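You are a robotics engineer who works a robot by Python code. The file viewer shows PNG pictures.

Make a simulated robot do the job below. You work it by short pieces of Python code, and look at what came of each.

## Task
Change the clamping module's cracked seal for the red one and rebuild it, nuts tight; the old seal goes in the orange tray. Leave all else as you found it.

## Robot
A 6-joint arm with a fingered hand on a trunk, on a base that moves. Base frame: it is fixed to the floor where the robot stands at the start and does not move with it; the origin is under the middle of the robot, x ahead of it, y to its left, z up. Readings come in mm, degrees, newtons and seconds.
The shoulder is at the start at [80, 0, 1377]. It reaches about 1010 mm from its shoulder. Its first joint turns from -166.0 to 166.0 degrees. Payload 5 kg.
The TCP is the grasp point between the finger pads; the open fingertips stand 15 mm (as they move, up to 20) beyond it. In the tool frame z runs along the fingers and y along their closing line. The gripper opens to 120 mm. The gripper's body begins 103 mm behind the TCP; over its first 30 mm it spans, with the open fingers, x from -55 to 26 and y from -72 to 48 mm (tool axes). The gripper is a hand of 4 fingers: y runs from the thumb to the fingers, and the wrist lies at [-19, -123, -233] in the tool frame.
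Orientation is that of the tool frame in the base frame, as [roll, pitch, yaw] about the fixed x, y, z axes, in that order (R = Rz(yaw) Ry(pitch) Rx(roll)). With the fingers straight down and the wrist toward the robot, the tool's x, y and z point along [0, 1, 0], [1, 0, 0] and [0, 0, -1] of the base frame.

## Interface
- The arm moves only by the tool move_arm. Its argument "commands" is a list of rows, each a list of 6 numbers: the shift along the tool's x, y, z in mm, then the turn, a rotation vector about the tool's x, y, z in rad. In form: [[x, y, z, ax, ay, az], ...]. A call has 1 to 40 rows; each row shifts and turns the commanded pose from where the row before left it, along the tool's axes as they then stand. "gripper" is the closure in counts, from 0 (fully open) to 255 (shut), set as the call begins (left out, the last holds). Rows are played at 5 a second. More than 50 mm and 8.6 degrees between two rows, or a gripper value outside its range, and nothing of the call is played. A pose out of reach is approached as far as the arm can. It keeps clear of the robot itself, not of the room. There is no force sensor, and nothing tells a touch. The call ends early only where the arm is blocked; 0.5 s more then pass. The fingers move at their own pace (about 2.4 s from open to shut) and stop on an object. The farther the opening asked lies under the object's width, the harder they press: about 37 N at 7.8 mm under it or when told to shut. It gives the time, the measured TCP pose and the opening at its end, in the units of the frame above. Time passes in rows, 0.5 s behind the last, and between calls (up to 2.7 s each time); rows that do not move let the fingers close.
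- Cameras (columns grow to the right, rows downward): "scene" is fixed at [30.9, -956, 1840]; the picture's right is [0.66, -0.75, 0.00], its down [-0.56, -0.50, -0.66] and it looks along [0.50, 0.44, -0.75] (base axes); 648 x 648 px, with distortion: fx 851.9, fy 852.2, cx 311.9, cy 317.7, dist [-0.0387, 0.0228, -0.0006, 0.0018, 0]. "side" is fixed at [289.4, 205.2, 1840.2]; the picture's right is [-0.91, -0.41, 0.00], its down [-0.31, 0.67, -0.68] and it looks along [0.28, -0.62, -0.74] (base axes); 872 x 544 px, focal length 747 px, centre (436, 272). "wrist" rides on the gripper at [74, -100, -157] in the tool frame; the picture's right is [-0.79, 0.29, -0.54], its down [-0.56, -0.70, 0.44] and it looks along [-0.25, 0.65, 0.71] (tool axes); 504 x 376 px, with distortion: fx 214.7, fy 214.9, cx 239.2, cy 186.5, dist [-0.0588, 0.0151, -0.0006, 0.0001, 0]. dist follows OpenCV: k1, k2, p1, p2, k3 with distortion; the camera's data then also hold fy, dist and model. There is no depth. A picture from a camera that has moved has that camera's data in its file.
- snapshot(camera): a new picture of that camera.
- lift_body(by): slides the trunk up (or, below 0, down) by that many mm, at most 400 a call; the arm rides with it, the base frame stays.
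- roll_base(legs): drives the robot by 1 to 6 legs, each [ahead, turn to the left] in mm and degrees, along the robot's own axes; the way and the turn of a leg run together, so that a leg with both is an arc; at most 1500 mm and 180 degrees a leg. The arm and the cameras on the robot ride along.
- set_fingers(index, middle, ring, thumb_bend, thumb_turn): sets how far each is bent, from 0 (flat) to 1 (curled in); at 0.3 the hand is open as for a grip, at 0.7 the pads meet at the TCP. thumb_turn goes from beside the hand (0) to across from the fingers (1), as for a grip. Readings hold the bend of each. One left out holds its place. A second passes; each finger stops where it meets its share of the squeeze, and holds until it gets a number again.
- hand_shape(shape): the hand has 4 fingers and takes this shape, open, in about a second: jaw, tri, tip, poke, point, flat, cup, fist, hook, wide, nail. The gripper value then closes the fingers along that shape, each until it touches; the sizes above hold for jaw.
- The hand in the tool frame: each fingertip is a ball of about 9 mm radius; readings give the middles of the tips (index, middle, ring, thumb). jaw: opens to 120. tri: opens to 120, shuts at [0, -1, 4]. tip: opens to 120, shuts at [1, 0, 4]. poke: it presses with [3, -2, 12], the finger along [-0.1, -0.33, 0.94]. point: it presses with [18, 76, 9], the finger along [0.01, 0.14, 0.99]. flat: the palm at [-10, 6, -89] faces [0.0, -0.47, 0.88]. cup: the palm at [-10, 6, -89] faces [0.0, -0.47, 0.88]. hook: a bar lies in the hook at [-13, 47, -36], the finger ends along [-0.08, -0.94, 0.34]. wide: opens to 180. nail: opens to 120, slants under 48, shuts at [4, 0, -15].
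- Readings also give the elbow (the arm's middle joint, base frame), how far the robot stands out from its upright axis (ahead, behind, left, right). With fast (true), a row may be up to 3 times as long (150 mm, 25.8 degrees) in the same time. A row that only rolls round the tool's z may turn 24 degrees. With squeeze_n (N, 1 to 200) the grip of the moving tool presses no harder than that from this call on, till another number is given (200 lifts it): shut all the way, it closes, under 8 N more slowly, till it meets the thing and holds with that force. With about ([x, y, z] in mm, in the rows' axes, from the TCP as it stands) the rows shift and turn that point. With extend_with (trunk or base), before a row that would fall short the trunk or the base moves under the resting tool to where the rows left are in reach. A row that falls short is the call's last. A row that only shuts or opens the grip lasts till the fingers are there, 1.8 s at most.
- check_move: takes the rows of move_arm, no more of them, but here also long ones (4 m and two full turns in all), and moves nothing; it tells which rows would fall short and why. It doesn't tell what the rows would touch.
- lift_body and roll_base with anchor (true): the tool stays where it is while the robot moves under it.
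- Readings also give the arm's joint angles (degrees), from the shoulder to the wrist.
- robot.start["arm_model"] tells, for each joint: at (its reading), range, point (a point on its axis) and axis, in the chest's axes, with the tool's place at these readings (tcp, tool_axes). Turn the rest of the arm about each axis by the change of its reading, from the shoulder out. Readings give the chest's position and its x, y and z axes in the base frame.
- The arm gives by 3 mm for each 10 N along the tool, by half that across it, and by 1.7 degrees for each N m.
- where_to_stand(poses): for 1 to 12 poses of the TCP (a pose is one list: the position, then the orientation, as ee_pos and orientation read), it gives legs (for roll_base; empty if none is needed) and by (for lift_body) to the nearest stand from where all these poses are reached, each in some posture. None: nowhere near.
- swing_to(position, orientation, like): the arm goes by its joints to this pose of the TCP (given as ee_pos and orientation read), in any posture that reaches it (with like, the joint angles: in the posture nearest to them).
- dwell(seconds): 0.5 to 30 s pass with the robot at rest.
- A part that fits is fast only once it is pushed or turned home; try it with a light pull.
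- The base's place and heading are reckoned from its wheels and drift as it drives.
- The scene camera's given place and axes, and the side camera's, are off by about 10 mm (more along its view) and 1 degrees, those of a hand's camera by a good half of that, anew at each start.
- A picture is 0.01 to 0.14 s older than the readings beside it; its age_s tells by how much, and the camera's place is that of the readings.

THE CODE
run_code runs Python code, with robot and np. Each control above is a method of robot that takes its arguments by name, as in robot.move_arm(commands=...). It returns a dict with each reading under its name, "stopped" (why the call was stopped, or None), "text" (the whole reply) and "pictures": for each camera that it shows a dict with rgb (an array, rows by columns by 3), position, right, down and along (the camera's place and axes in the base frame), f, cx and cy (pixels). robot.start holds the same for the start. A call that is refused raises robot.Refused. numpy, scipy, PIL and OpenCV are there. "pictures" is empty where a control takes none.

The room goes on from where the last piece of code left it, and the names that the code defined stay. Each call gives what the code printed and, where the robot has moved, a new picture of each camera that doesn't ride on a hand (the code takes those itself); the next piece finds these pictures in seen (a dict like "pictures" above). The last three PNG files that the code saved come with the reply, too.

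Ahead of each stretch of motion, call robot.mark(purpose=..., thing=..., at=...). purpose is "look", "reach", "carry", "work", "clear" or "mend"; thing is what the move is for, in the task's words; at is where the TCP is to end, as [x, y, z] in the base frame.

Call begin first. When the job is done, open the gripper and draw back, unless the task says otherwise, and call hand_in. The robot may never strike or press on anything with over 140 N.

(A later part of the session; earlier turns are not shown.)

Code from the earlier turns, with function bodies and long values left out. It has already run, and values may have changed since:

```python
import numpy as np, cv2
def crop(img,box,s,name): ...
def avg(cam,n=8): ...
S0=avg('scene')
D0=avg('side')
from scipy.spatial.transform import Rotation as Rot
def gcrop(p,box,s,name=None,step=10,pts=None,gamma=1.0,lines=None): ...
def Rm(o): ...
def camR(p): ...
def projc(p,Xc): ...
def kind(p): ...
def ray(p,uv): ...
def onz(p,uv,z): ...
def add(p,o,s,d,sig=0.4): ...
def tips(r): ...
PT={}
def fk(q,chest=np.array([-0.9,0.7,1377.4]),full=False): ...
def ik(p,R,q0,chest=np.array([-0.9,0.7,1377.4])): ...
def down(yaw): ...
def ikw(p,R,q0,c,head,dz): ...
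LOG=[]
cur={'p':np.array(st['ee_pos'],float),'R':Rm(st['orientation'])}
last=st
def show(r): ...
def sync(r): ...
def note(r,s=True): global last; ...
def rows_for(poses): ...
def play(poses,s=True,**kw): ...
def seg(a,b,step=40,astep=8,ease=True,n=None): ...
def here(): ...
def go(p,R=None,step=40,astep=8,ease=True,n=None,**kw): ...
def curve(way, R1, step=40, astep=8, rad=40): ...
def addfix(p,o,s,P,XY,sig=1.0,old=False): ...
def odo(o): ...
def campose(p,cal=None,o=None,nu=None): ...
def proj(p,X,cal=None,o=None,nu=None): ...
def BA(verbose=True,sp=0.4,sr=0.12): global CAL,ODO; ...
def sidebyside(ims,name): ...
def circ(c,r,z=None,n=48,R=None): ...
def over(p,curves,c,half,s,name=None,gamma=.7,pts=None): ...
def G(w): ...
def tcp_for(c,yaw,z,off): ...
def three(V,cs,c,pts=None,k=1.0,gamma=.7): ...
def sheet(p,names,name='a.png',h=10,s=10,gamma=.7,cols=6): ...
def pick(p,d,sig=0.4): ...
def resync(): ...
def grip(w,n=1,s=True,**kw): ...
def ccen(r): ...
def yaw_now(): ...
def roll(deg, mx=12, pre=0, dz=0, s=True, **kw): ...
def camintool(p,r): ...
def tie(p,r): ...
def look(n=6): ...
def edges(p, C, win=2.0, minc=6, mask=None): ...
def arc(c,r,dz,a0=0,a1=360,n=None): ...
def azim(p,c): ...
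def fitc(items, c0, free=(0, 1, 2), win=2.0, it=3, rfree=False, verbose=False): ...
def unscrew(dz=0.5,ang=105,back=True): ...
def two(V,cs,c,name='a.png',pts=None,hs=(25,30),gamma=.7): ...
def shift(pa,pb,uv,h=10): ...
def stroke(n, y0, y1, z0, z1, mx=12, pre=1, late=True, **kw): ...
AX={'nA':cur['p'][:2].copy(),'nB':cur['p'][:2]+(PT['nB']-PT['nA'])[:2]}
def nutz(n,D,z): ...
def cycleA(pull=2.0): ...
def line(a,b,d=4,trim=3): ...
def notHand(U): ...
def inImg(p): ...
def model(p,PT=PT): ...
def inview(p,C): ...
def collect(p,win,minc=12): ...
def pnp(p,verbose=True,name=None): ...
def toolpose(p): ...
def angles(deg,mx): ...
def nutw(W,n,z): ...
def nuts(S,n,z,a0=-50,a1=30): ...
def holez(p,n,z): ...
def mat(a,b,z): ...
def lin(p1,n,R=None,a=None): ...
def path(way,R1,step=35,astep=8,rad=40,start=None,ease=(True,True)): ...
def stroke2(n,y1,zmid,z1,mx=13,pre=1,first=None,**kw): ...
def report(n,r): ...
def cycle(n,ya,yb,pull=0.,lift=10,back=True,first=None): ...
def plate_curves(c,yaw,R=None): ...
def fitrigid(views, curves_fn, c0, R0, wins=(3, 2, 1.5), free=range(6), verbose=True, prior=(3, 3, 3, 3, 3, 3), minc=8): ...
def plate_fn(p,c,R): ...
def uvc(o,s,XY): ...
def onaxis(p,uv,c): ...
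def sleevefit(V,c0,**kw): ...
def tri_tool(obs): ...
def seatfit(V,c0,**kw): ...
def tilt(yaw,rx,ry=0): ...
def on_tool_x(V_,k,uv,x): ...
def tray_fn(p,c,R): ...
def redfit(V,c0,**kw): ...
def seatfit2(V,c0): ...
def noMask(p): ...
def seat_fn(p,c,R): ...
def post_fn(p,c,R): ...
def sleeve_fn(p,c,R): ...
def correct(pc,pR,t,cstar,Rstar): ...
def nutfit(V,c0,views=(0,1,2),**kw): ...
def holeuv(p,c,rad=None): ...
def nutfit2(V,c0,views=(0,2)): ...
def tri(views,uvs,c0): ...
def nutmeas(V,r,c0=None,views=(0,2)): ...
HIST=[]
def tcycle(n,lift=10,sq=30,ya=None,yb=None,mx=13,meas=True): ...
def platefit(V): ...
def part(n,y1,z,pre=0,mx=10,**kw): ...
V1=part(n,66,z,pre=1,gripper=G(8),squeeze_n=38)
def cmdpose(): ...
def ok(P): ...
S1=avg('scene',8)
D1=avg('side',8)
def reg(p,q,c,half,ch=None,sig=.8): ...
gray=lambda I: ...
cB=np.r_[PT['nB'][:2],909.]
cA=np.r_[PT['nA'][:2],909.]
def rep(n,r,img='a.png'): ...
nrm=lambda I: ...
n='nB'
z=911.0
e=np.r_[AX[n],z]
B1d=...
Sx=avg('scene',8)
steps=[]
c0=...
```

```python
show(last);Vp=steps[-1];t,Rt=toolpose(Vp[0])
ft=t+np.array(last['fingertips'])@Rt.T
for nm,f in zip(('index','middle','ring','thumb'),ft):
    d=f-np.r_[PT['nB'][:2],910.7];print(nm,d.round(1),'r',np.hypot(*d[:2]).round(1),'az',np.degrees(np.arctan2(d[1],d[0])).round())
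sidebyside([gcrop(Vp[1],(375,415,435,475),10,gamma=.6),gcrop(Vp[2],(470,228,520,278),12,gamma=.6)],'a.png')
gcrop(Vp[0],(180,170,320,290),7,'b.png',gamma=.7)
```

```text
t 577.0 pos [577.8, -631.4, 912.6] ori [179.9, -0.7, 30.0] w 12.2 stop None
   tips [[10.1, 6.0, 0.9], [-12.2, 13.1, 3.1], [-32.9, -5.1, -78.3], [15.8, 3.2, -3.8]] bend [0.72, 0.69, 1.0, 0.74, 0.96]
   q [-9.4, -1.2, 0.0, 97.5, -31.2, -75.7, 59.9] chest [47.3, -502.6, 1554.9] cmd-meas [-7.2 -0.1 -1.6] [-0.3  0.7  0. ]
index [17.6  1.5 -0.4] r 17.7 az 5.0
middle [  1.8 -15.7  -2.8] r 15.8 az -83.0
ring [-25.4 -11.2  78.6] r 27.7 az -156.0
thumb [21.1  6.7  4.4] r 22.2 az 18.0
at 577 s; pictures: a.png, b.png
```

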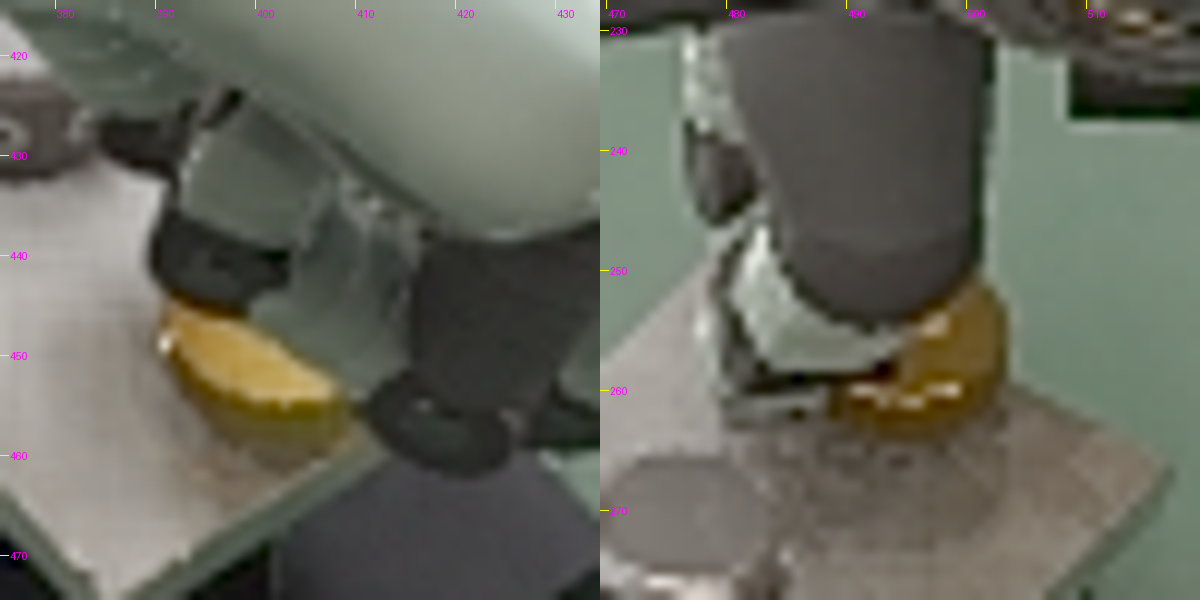

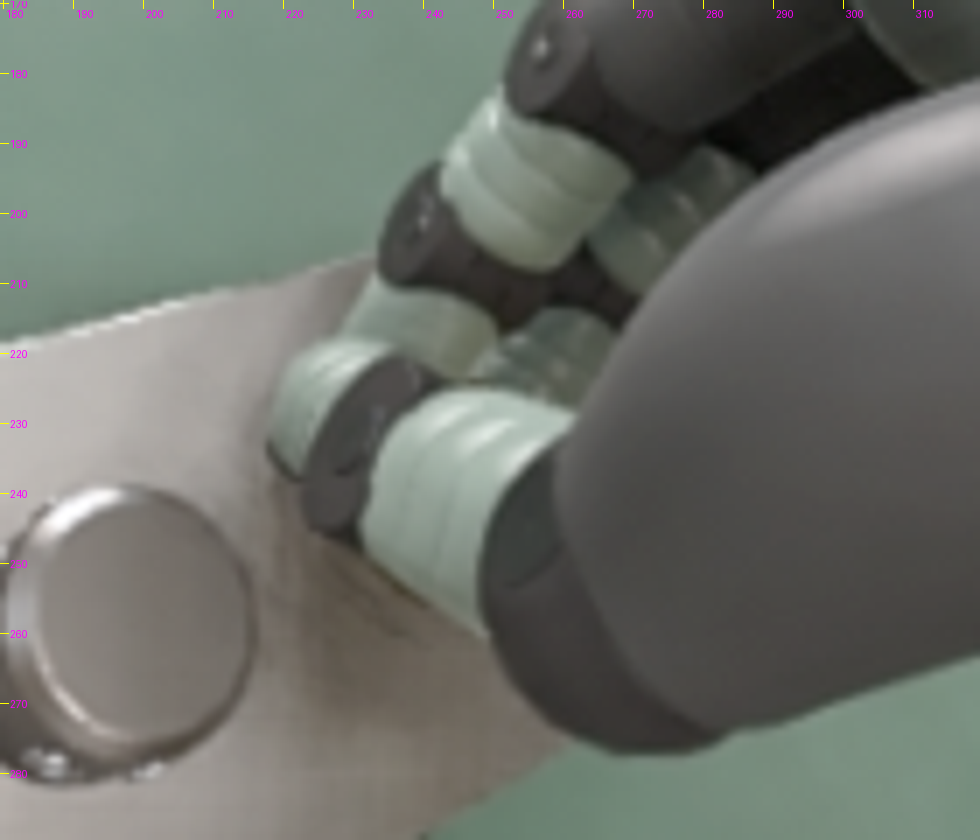

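```python
p0=cur['p'].copy();e=np.array([500.,-590.,1040.])
P=[(p0+[0,0,7],cur['R']),(p0+[0,0,16],cur['R'])]
P+=path([[p0[0],p0[1],975],e],78,step=30,astep=8,rad=30,start=P[-1])[1:]
print([(p.round(0).tolist(),round(Rot.from_matrix(R).as_euler('xyz',degrees=True)[2])) for p,R in P])
if ok(P):
    robot.mark(purpose='clear',thing='clamping module',at=e.tolist())
    r=play(P,gripper=G(80));cur['yaw']=78
    S2=avg('scene',10);D2=avg('side',10);W2=avg('wrist',6)
    print('A vs start',reg(S0,S2,cA,15),reg(D0,D2,cA,11.5))
    print('B vs start',reg(S0,S2,cB,15),reg(D0,D2,cB,11.5),'vs 1485',reg(S1,S2,cB,15),reg(D1,D2,cB,11.5))
    sidebyside([gcrop(p,(300,365,450,520),5,gamma=.7) for p in (S0,S2)],'a.png')
    sidebyside([gcrop(p,(415,235,535,355),6,gamma=.7) for p in (D0,D2)],'b.png')
    gcrop(W2,(0,0,504,376),2.2,'c.png',step=0,gamma=.8)
```

```text
[([571.0, -632.0, 918.0], 30), ([571.0, -632.0, 927.0], 30), ([571.0, -631.0, 948.0], 37), ([567.0, -630.0, 967.0], 43), ([558.0, -624.0, 986.0], 50), ([542.0, -615.0, 1001.0], 58), ([527.0, -606.0, 1015.0], 65), ([514.0, -598.0, 1027.0], 71), ([505.0, -593.0, 1036.0], 76), ([500.0, -590.0, 1040.0], 78)]
t 579.5 pos [498.5, -591.5, 1041.2] ori [179.8, 0.1, 77.9] w 80.4 stop None
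   tips [[12.0, 49.1, 3.5], [-10.2, 49.9, 3.7], [-32.6, -8.5, -64.8], [-0.1, -49.9, 4.4]] bend [0.43, 0.43, 0.95, 0.43, 0.99]
   q [2.3, -13.7, 0.0, 131.3, 1.3, -80.3, -2.1] chest [42.6, -501.9, 1554.3] cmd-meas [ 1.5  1.5 -1.2] [0.1 0.2 0.1]
A vs start (array([-0.55,  0.73]), -1.673) (array([-0.05, -0.02]), 0.054)
B vs start (array([-0.03, -0.03]), 0.052) (array([-0.07, -0.02]), 0.044) vs 1485 (array([-0.01, -0.03]), 0.057) (array([ 0.03, -0.07]), 0.177)
at 579 s; pictures: scene, side, a.png, b.png, c.png
```

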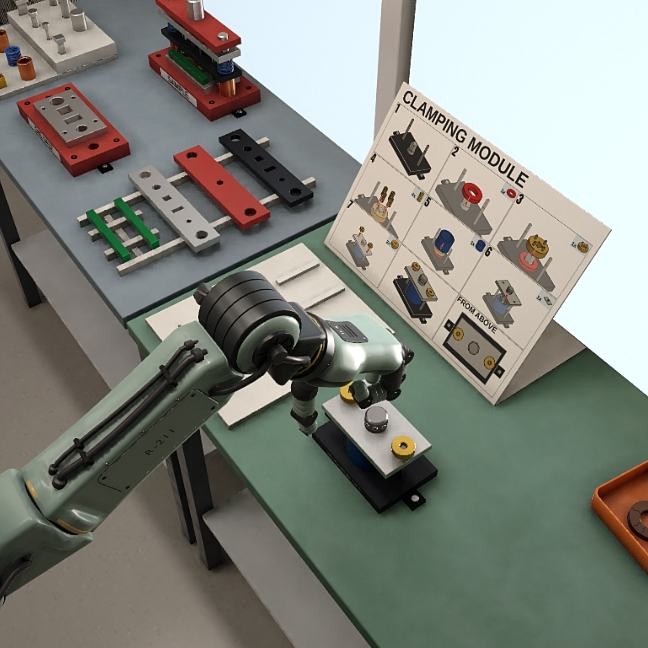

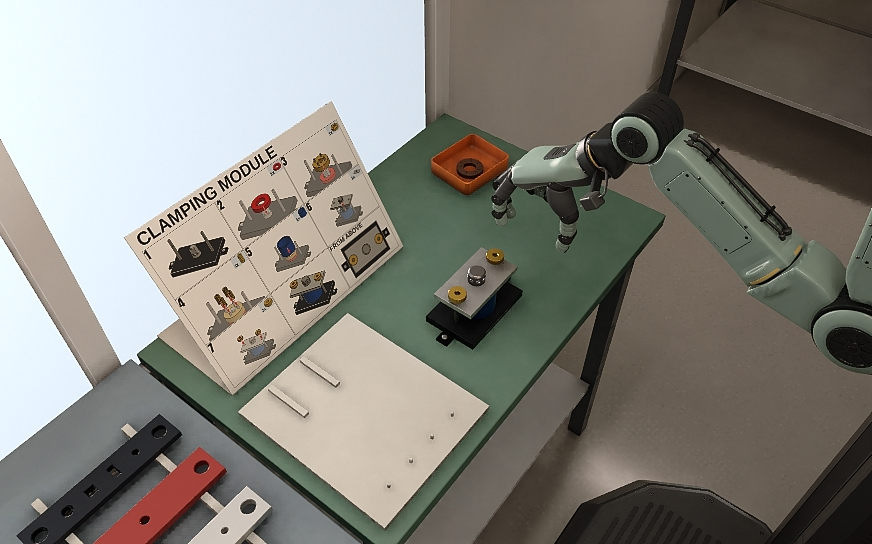

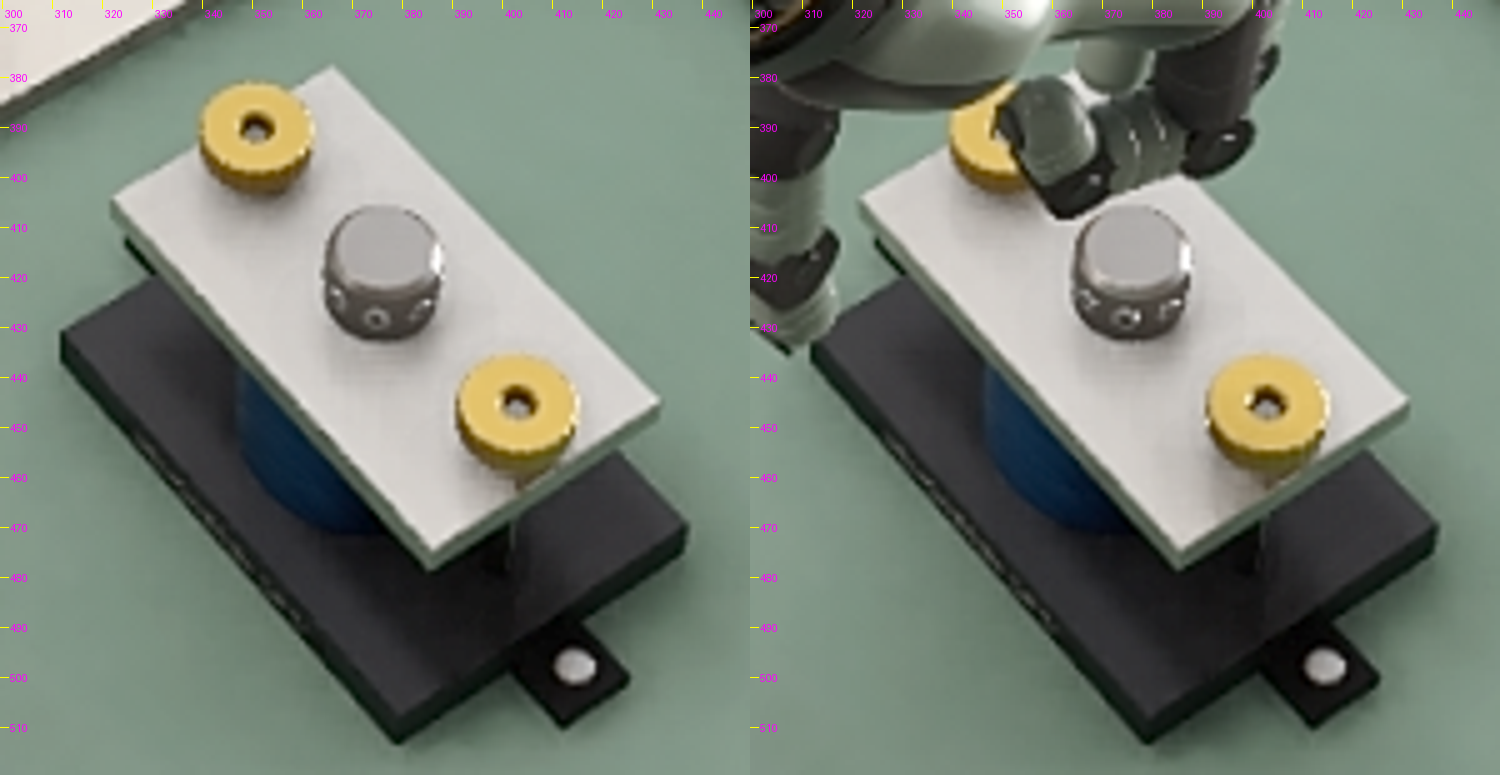

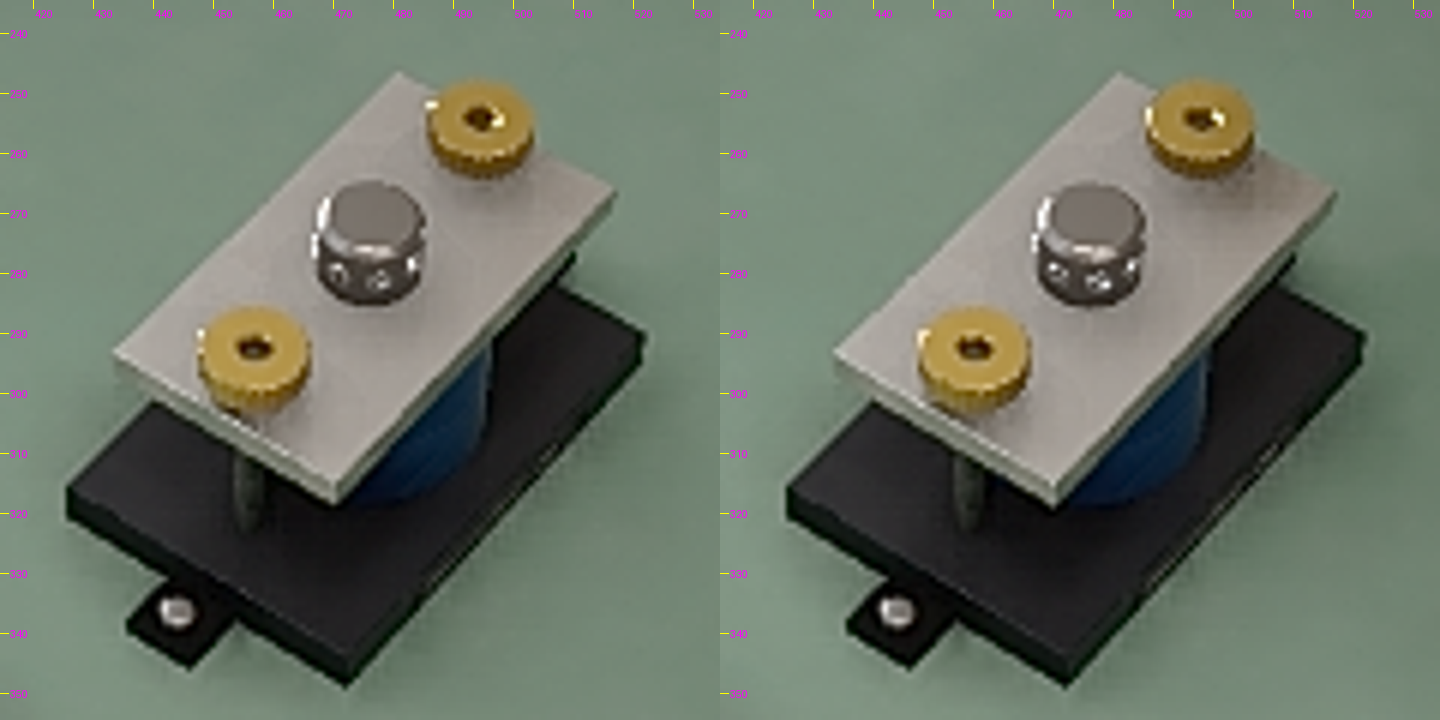

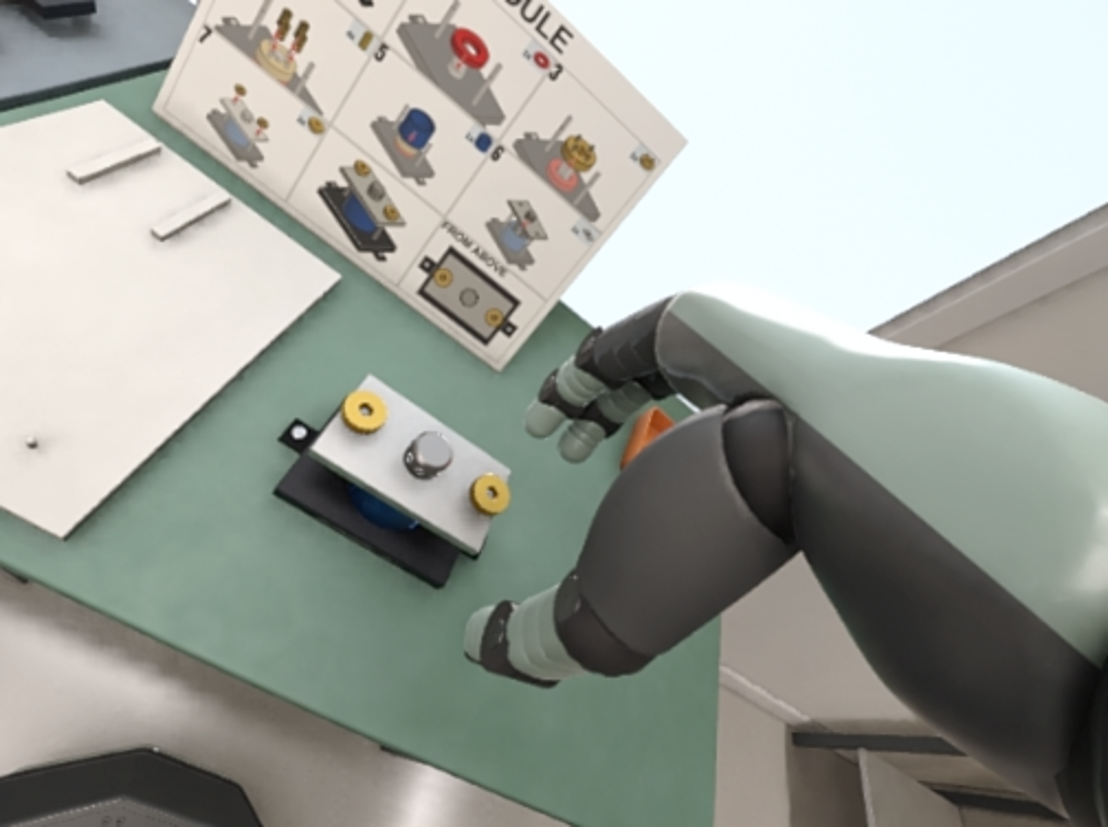

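```python
def chroma(I):
    return np.clip((I[...,0]-I[...,2])/(I.sum(2)+30)*300,-5,55)
def sat(I): return np.clip(I[...,0]-I[...,2],0,70)
def lum(I): return np.clip(I[...,1],0,205)
fs=(None,chroma,sat,lum)
def allz(p,q,c,h): return np.array([reg(p,q,c,h,f)[1] for f in fs])
HA=[h for h in HIST if h[0]=='nA']
print('B scene, state 1485 (hand at nut A):')
Z=np.array([allz(S0,h[2][1],cB,14.5) for h in HA]);print(Z.mean(0).round(2),Z.std(0).round(2),' S1',allz(S0,S1,cB,14.5),' now',allz(S0,S2,cB,14.5))
print('B side:')
Z=np.array([allz(D0,h[2][2],cB,11.5) for h in HA[1::2]]);print(Z.mean(0).round(2),Z.std(0).round(2),' D1',allz(D0,D1,cB,11.5),' now',allz(D0,D2,cB,11.5))
print('A side, tight:');
for q in [B1d]+[s[2] for s in steps]+[D2]: print(allz(D0,q,cA,11.5))
print('A scene',allz(S0,Sx,cA,14.5))
sidebyside([gcrop(p,(386,429,420,463),14,gamma=.8) for p in (S0,S1,S2)],'a.png')
sidebyside([gcrop(p,(481,241,509,269),17,gamma=.8) for p in (D0,D1,D2)],'b.png')
```

```text
B scene, state 1485 (hand at nut A):
[-0.06  0.01 -0.   -0.2 ] [0.04 0.06 0.03 0.08]  S1 [-0.02 -0.01  0.02 -0.05]  now [ 0.06 -0.14  0.03 -0.09]
B side:
[-0.01  0.07  0.09 -0.21] [0.09 0.06 0.09 0.07]  D1 [-0.17 -0.11 -0.18  0.01]  now [ 0.04  0.06  0.11 -0.21]
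A side, tight:
[-0.16 -0.05 -0.14 -0.26]
[-0.39 -0.4  -0.33 -0.57]
[-0.37 -0.23 -0.31 -0.48]
[-0.43 -0.48 -0.39 -0.58]
[ 0.05  0.01  0.07 -0.1 ]
A scene [-0.23 -0.24 -0.33 -0.05]
at 579 s; pictures: a.png, b.png
```

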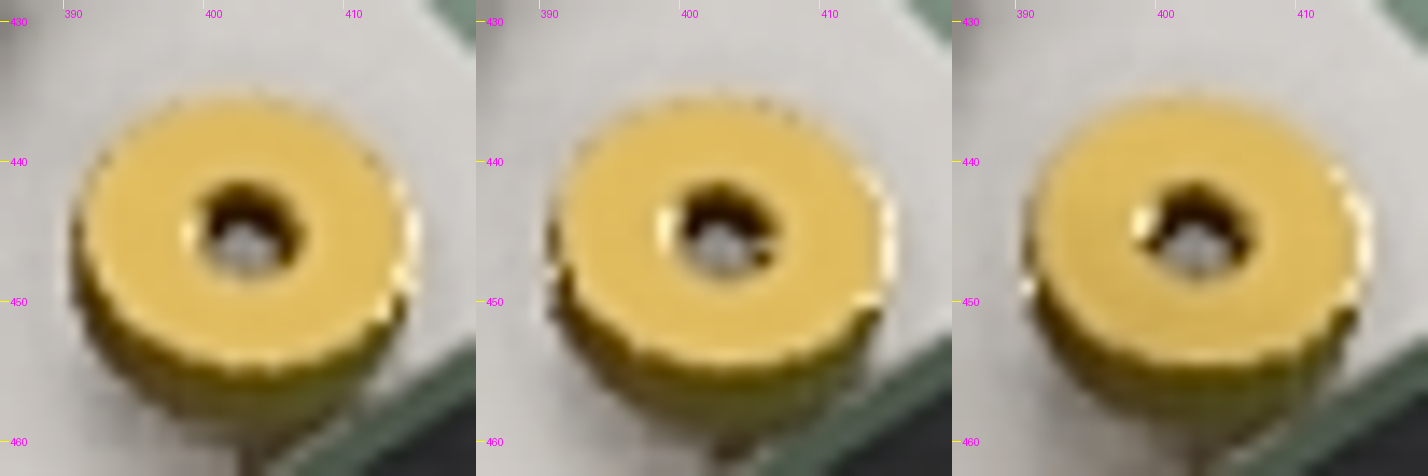

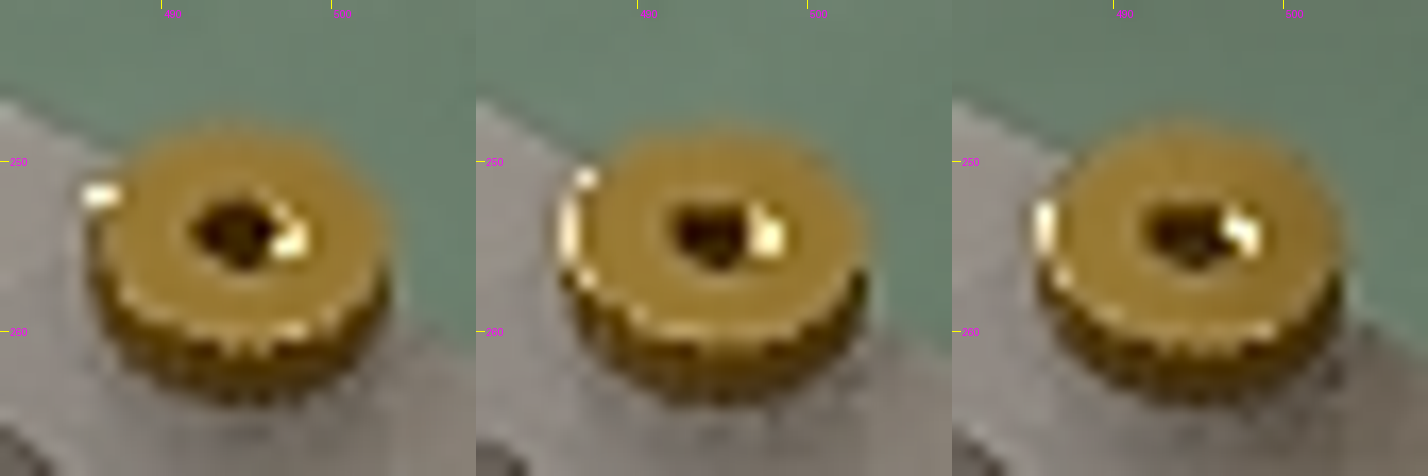

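```python
n='nB';z=910.8;e=np.r_[570.9,-631.7,z];AX[n]=e[:2].copy()
Q=path([[e[0],e[1],965],e],105,step=30,astep=8,rad=30)
if ok(Q):
    robot.mark(purpose='mend',thing='first nut',at=e.tolist())
    r=play(Q,gripper=G(36));cur['yaw']=105
    B2=rep(n,r,img='b.png')
    print('nut in wrist',proj(B2[0],np.r_[PT[n][:2],910.85])[0].round(1))
```

```text
t 581.6 pos [570.7, -632.2, 910.8] ori [179.9, -0.2, 105.0] w 39.0 stop None
   tips [[10.5, 27.7, 4.6], [-11.5, 26.7, 4.0], [-32.6, -8.5, -64.8], [0.1, -28.7, 3.4]] bend [0.57, 0.58, 0.95, 0.57, 1.0]
   q [14.1, -1.1, 0.0, 97.2, 25.3, -68.6, -44.6] chest [42.8, -502.1, 1554.3] cmd-meas [0.2 0.5 0. ] [-0.2  0.   0. ]
nB turned -1576 thread 910.85 side hole/scene hole/scene rim [909.73 897.48 908.6 ] tcp [ 570.  -632.6  910.8] yaw 104.9 105.0 cmd z 910.8 c [0.7 0.3] w 39.0 None
nut in wrist [243.1 233.5]
at 582 s; pictures: scene, side, b.png
```

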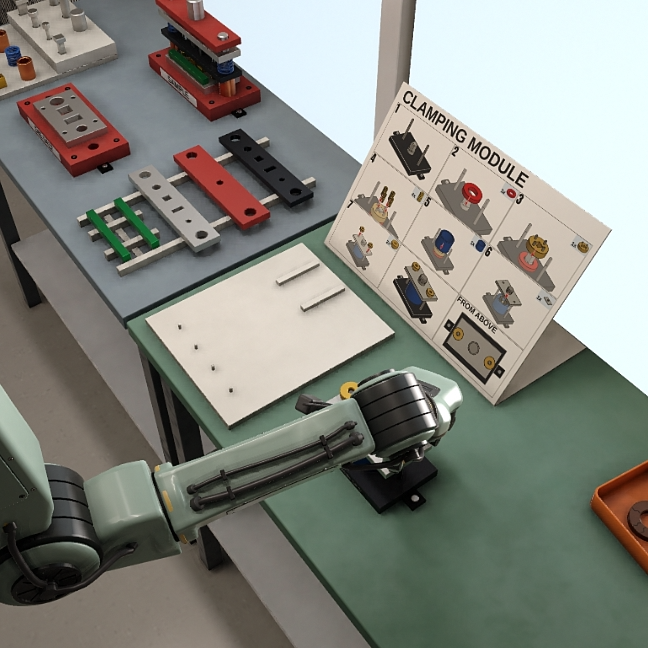

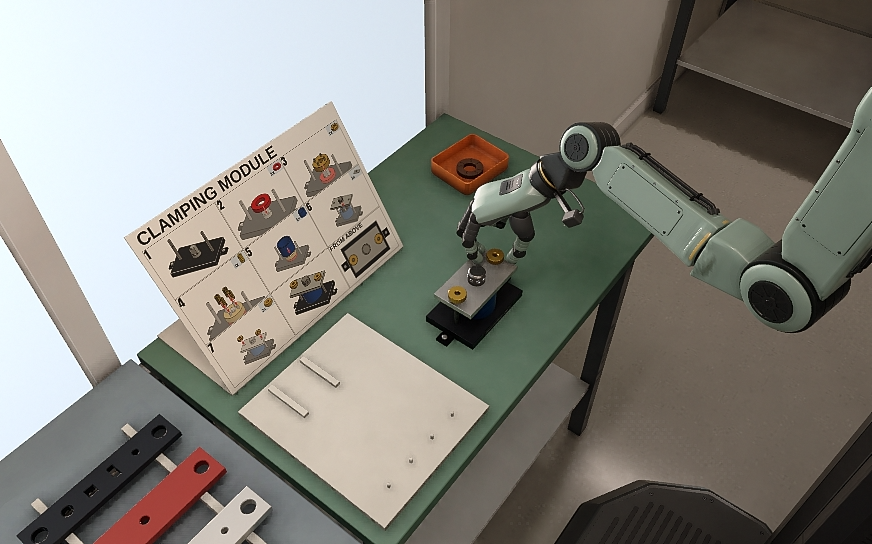

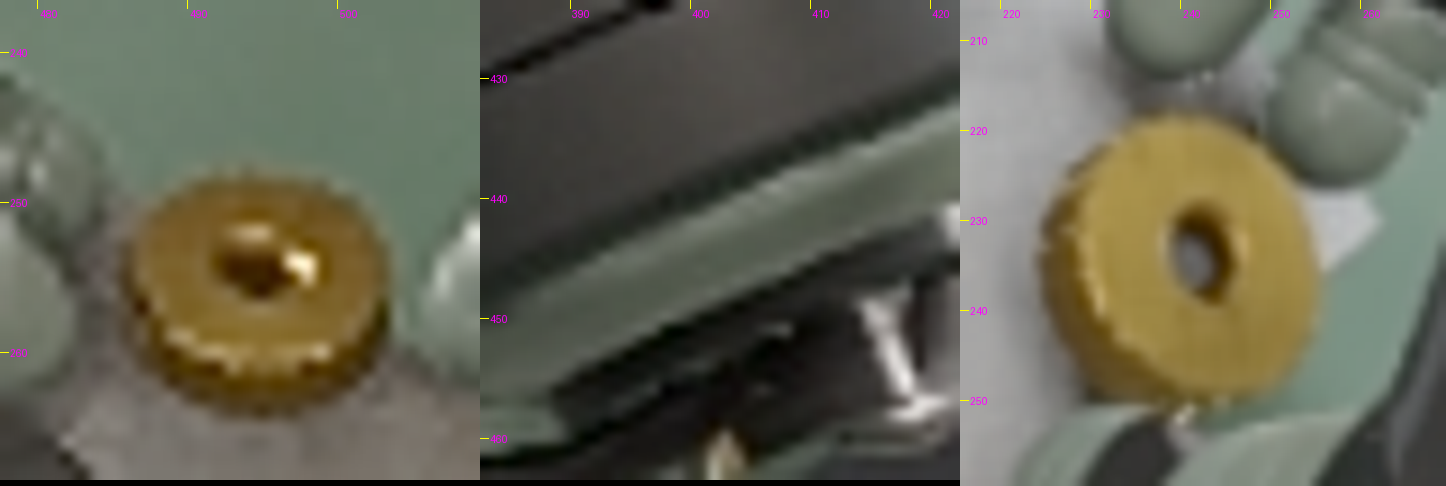

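```python
st2=[]
for i,y in enumerate((85,65,45)):
    Vp=part(n,y,z,pre=1 if i==0 else 0,mx=7,gripper=G(8),squeeze_n=34);st2.append(Vp)
    ft=np.array(last['fingertips']);cc,rr=ccen(last)
    print('  ccen',cc.round(1),'r',rr.round(1),'w',last['width'],'cmd-meas',(cur['p']-last['ee_pos']).round(1))
    if ft[3,0]<-2.2 or rr<19.3 or np.linalg.norm(cc)>2.5 or np.linalg.norm((cur['p']-last['ee_pos'])[:2])>3.5: print('dragged');break
sidebyside([gcrop(p[0],(216,200,276,260),8,gamma=.7) for p in st2],'a.png')
```

```text
yaw cmd 85 read [-179.9, -0.2, 85.7] pnp 85.56 tcp [ 569.  -629.5  910.2] tips [[10.8, 15.3], [-11.8, 19.2], [-5.2, -18.8]] None
  ccen [-3.3  1.1] r 20.0 w 19.9 cmd-meas [ 1.3 -2.8 -1.4]
dragged
at 583 s; pictures: scene, side, a.png
```

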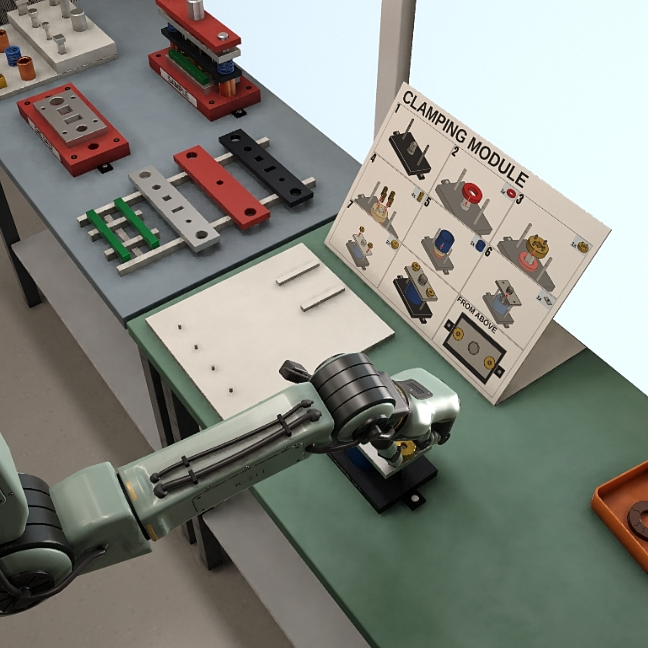

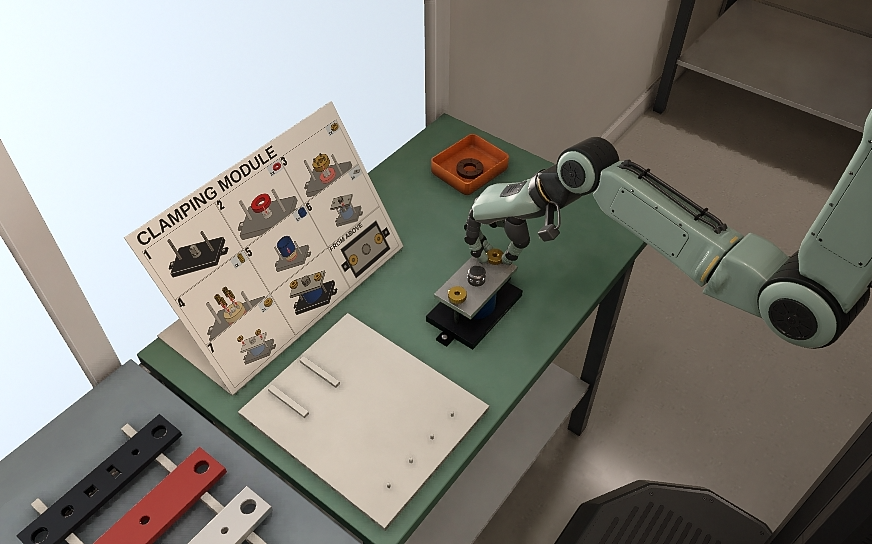

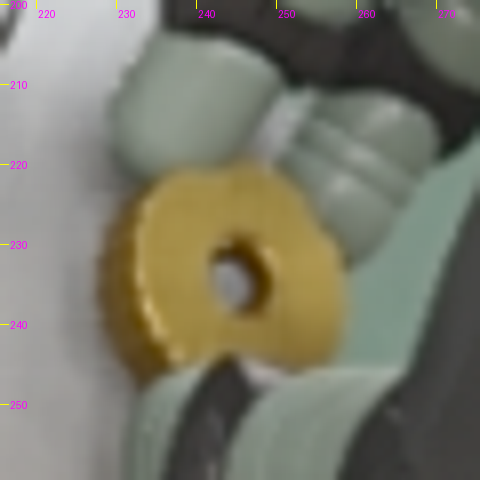

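```python
p0=cur['p'].copy();e=np.array([470.,-640.,1060.])
P=path([[p0[0],p0[1],975],e],78,step=32,astep=8,rad=35)
if ok(P):
    robot.mark(purpose='clear',thing='clamping module',at=e.tolist())
    grip(38,s=False)
    r=play(P);cur['yaw']=78
    S3=avg('scene',10);D3=avg('side',10);W3=avg('wrist',6)
    print('A vs start',allz(S0,S3,cA,14.5),allz(D0,D3,cA,11.5))
    print('B vs start',allz(S0,S3,cB,14.5),allz(D0,D3,cB,11.5))
    fitrigid([S3,D3],plate_fn,[581.9,-579.8,894.4],Rm([.7,0,77.8]),wins=(1.5,1.2,1.0))
    sidebyside([gcrop(p,(0,0,648,648),1.3,step=0) for p in (S0,S3)],'a.png')
    sidebyside([gcrop(p,(0,0,872,544),1.0,step=0) for p in (D0,D3)],'b.png')
    sidebyside([gcrop(D3,(420,120,540,355),4,gamma=.7,step=0),gcrop(W3,(60,100,330,335),4,gamma=.8,step=0)],'c.png')
```

```text
t 587.3 pos [469.1, -641.8, 1060.7] ori [179.8, 0.0, 78.0] w 41.0 stop None
   tips [[10.6, 27.6, 5.4], [-11.0, 29.4, 3.9], [-33.0, -9.0, -65.5], [0.3, -29.3, 2.7]] bend [0.57, 0.57, 0.95, 0.56, 1.0]
   q [15.3, -13.9, 0.0, 135.2, 9.2, -85.1, -13.1] chest [42.9, -501.1, 1555.5] cmd-meas [ 0.9  1.8 -0.7] [ 0.   0.2 -0. ]
A vs start [-9.59 -1.23 -9.84 22.63] [ 0.04  0.01  0.05 -0.05]
B vs start [-0.08 -0.06 -0.07 -0.32] [-0.13  0.05 -0.07 -0.28]
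rigid [ 581.95 -579.41  894.49] rpy [ 0.77  0.44 77.2 ] up [0.85 0.26] sd [0.2  0.26 0.38 0.32 0.33 0.22] n {'scene': 89, 'side': 127, 'wrist': 0} mad 0.13
at 587 s; pictures: scene, side, a.png, b.png, c.png
```

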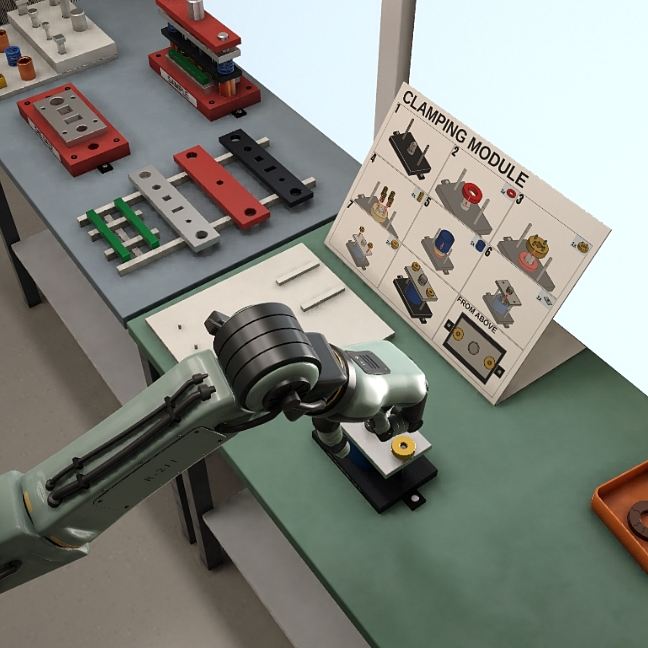

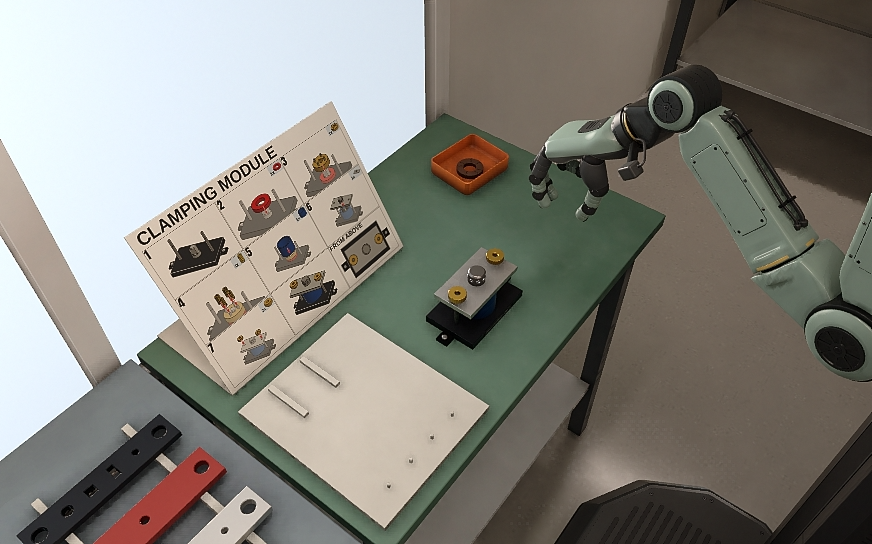

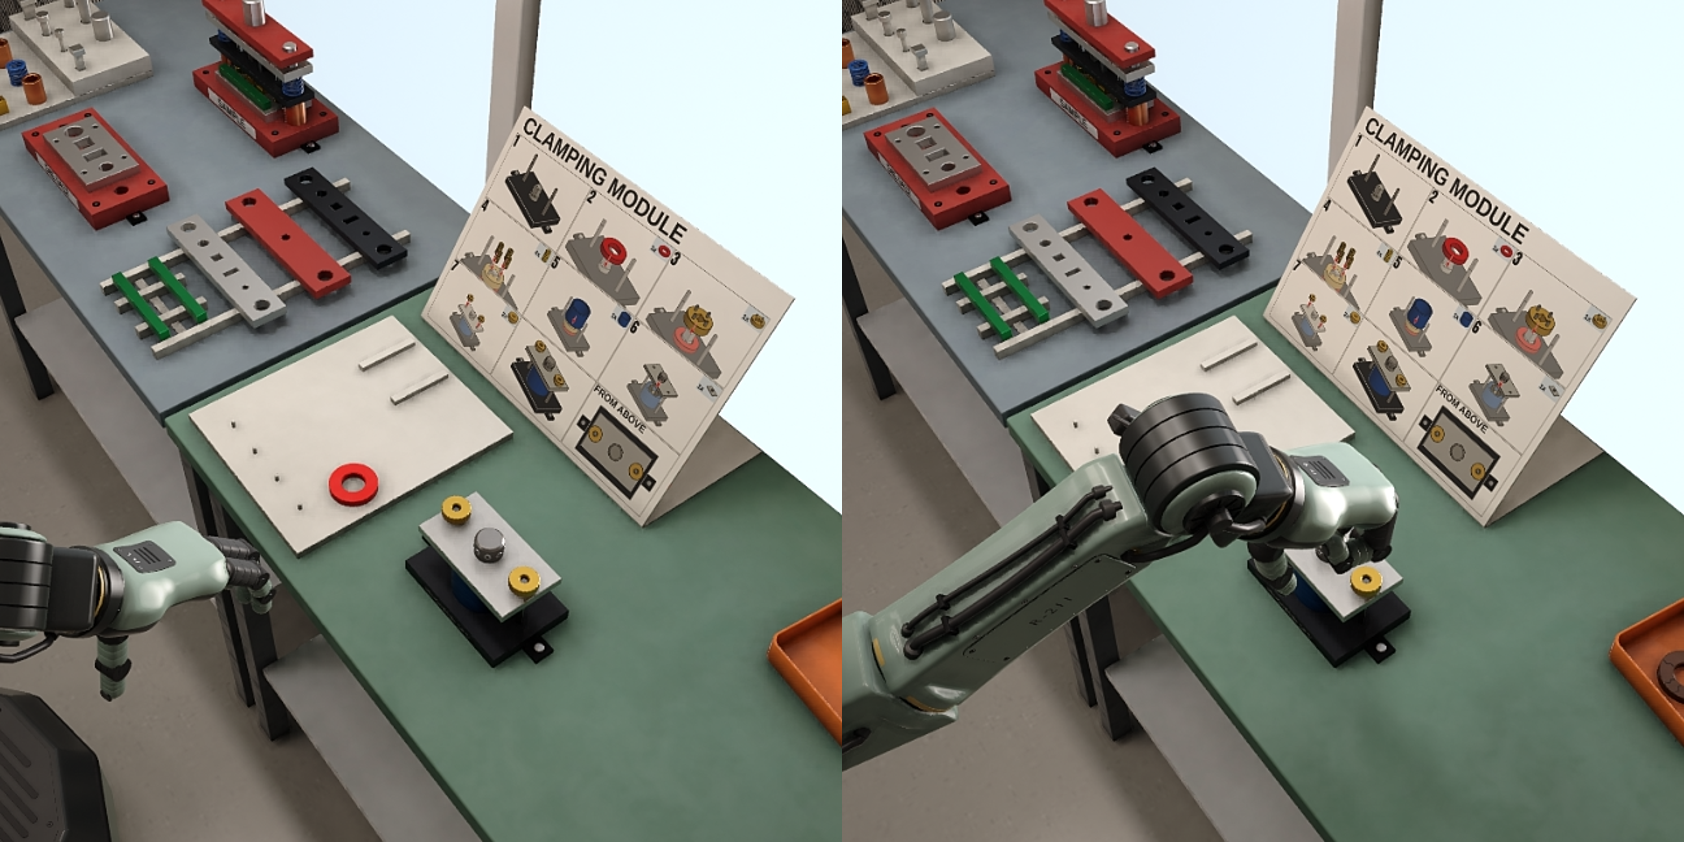

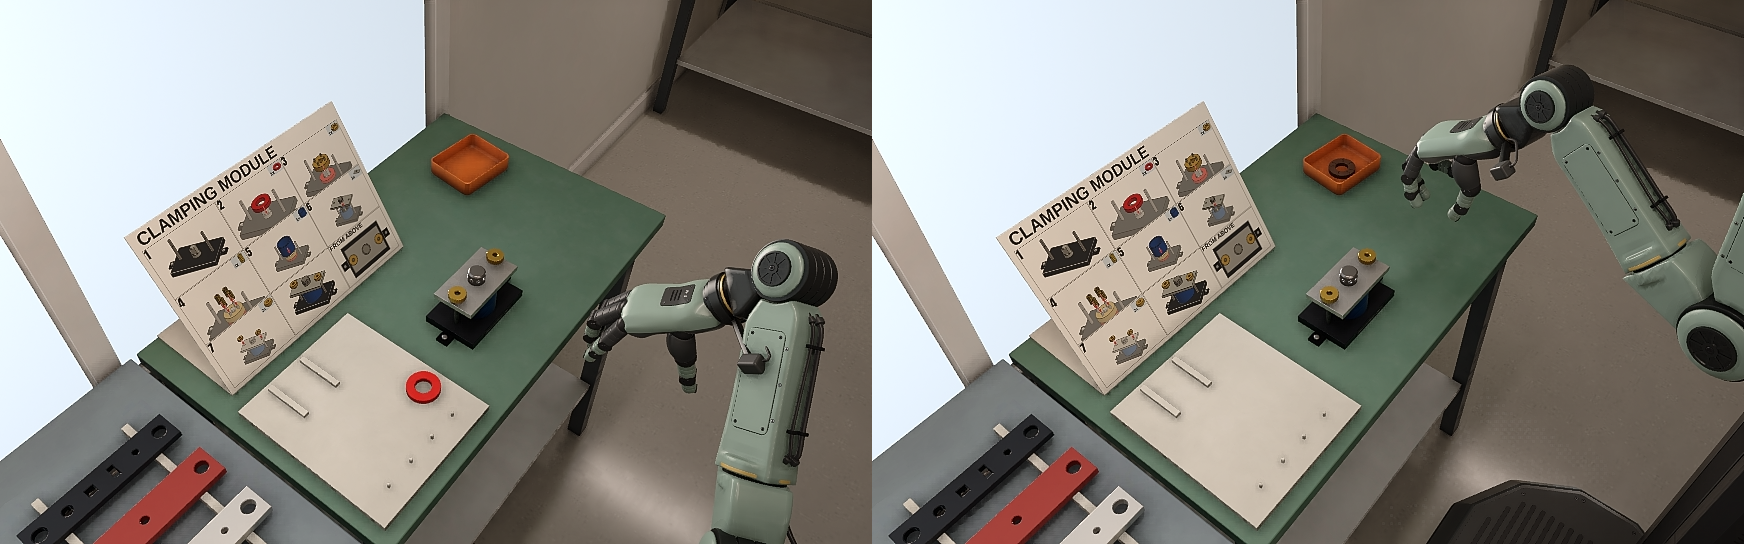

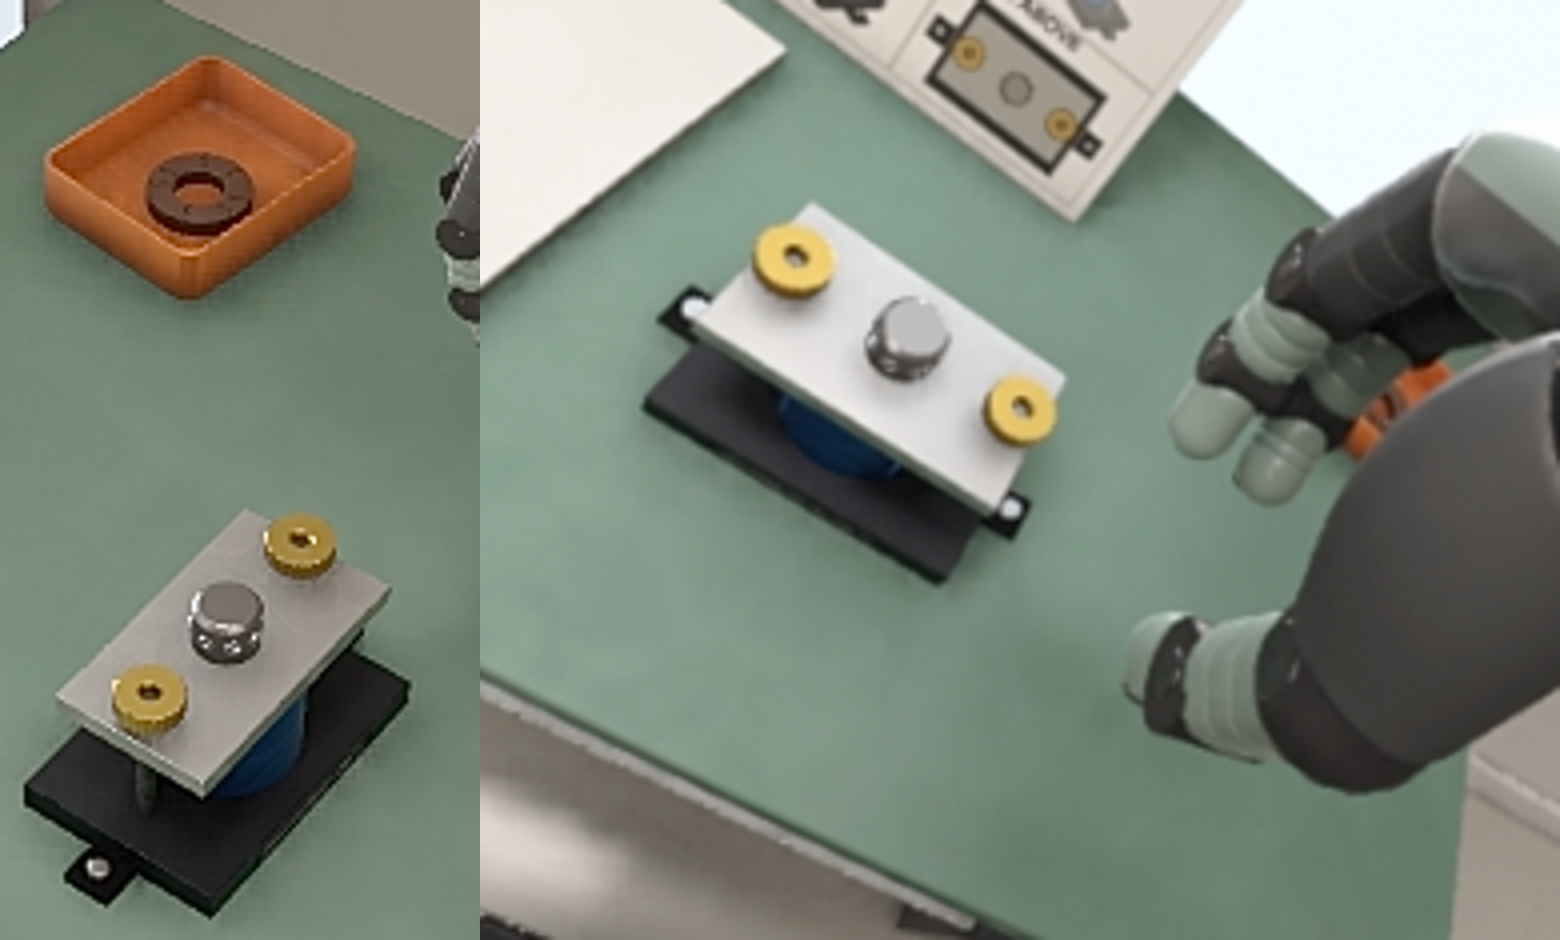

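Request:
hand_in()

```text
Handed in.
```

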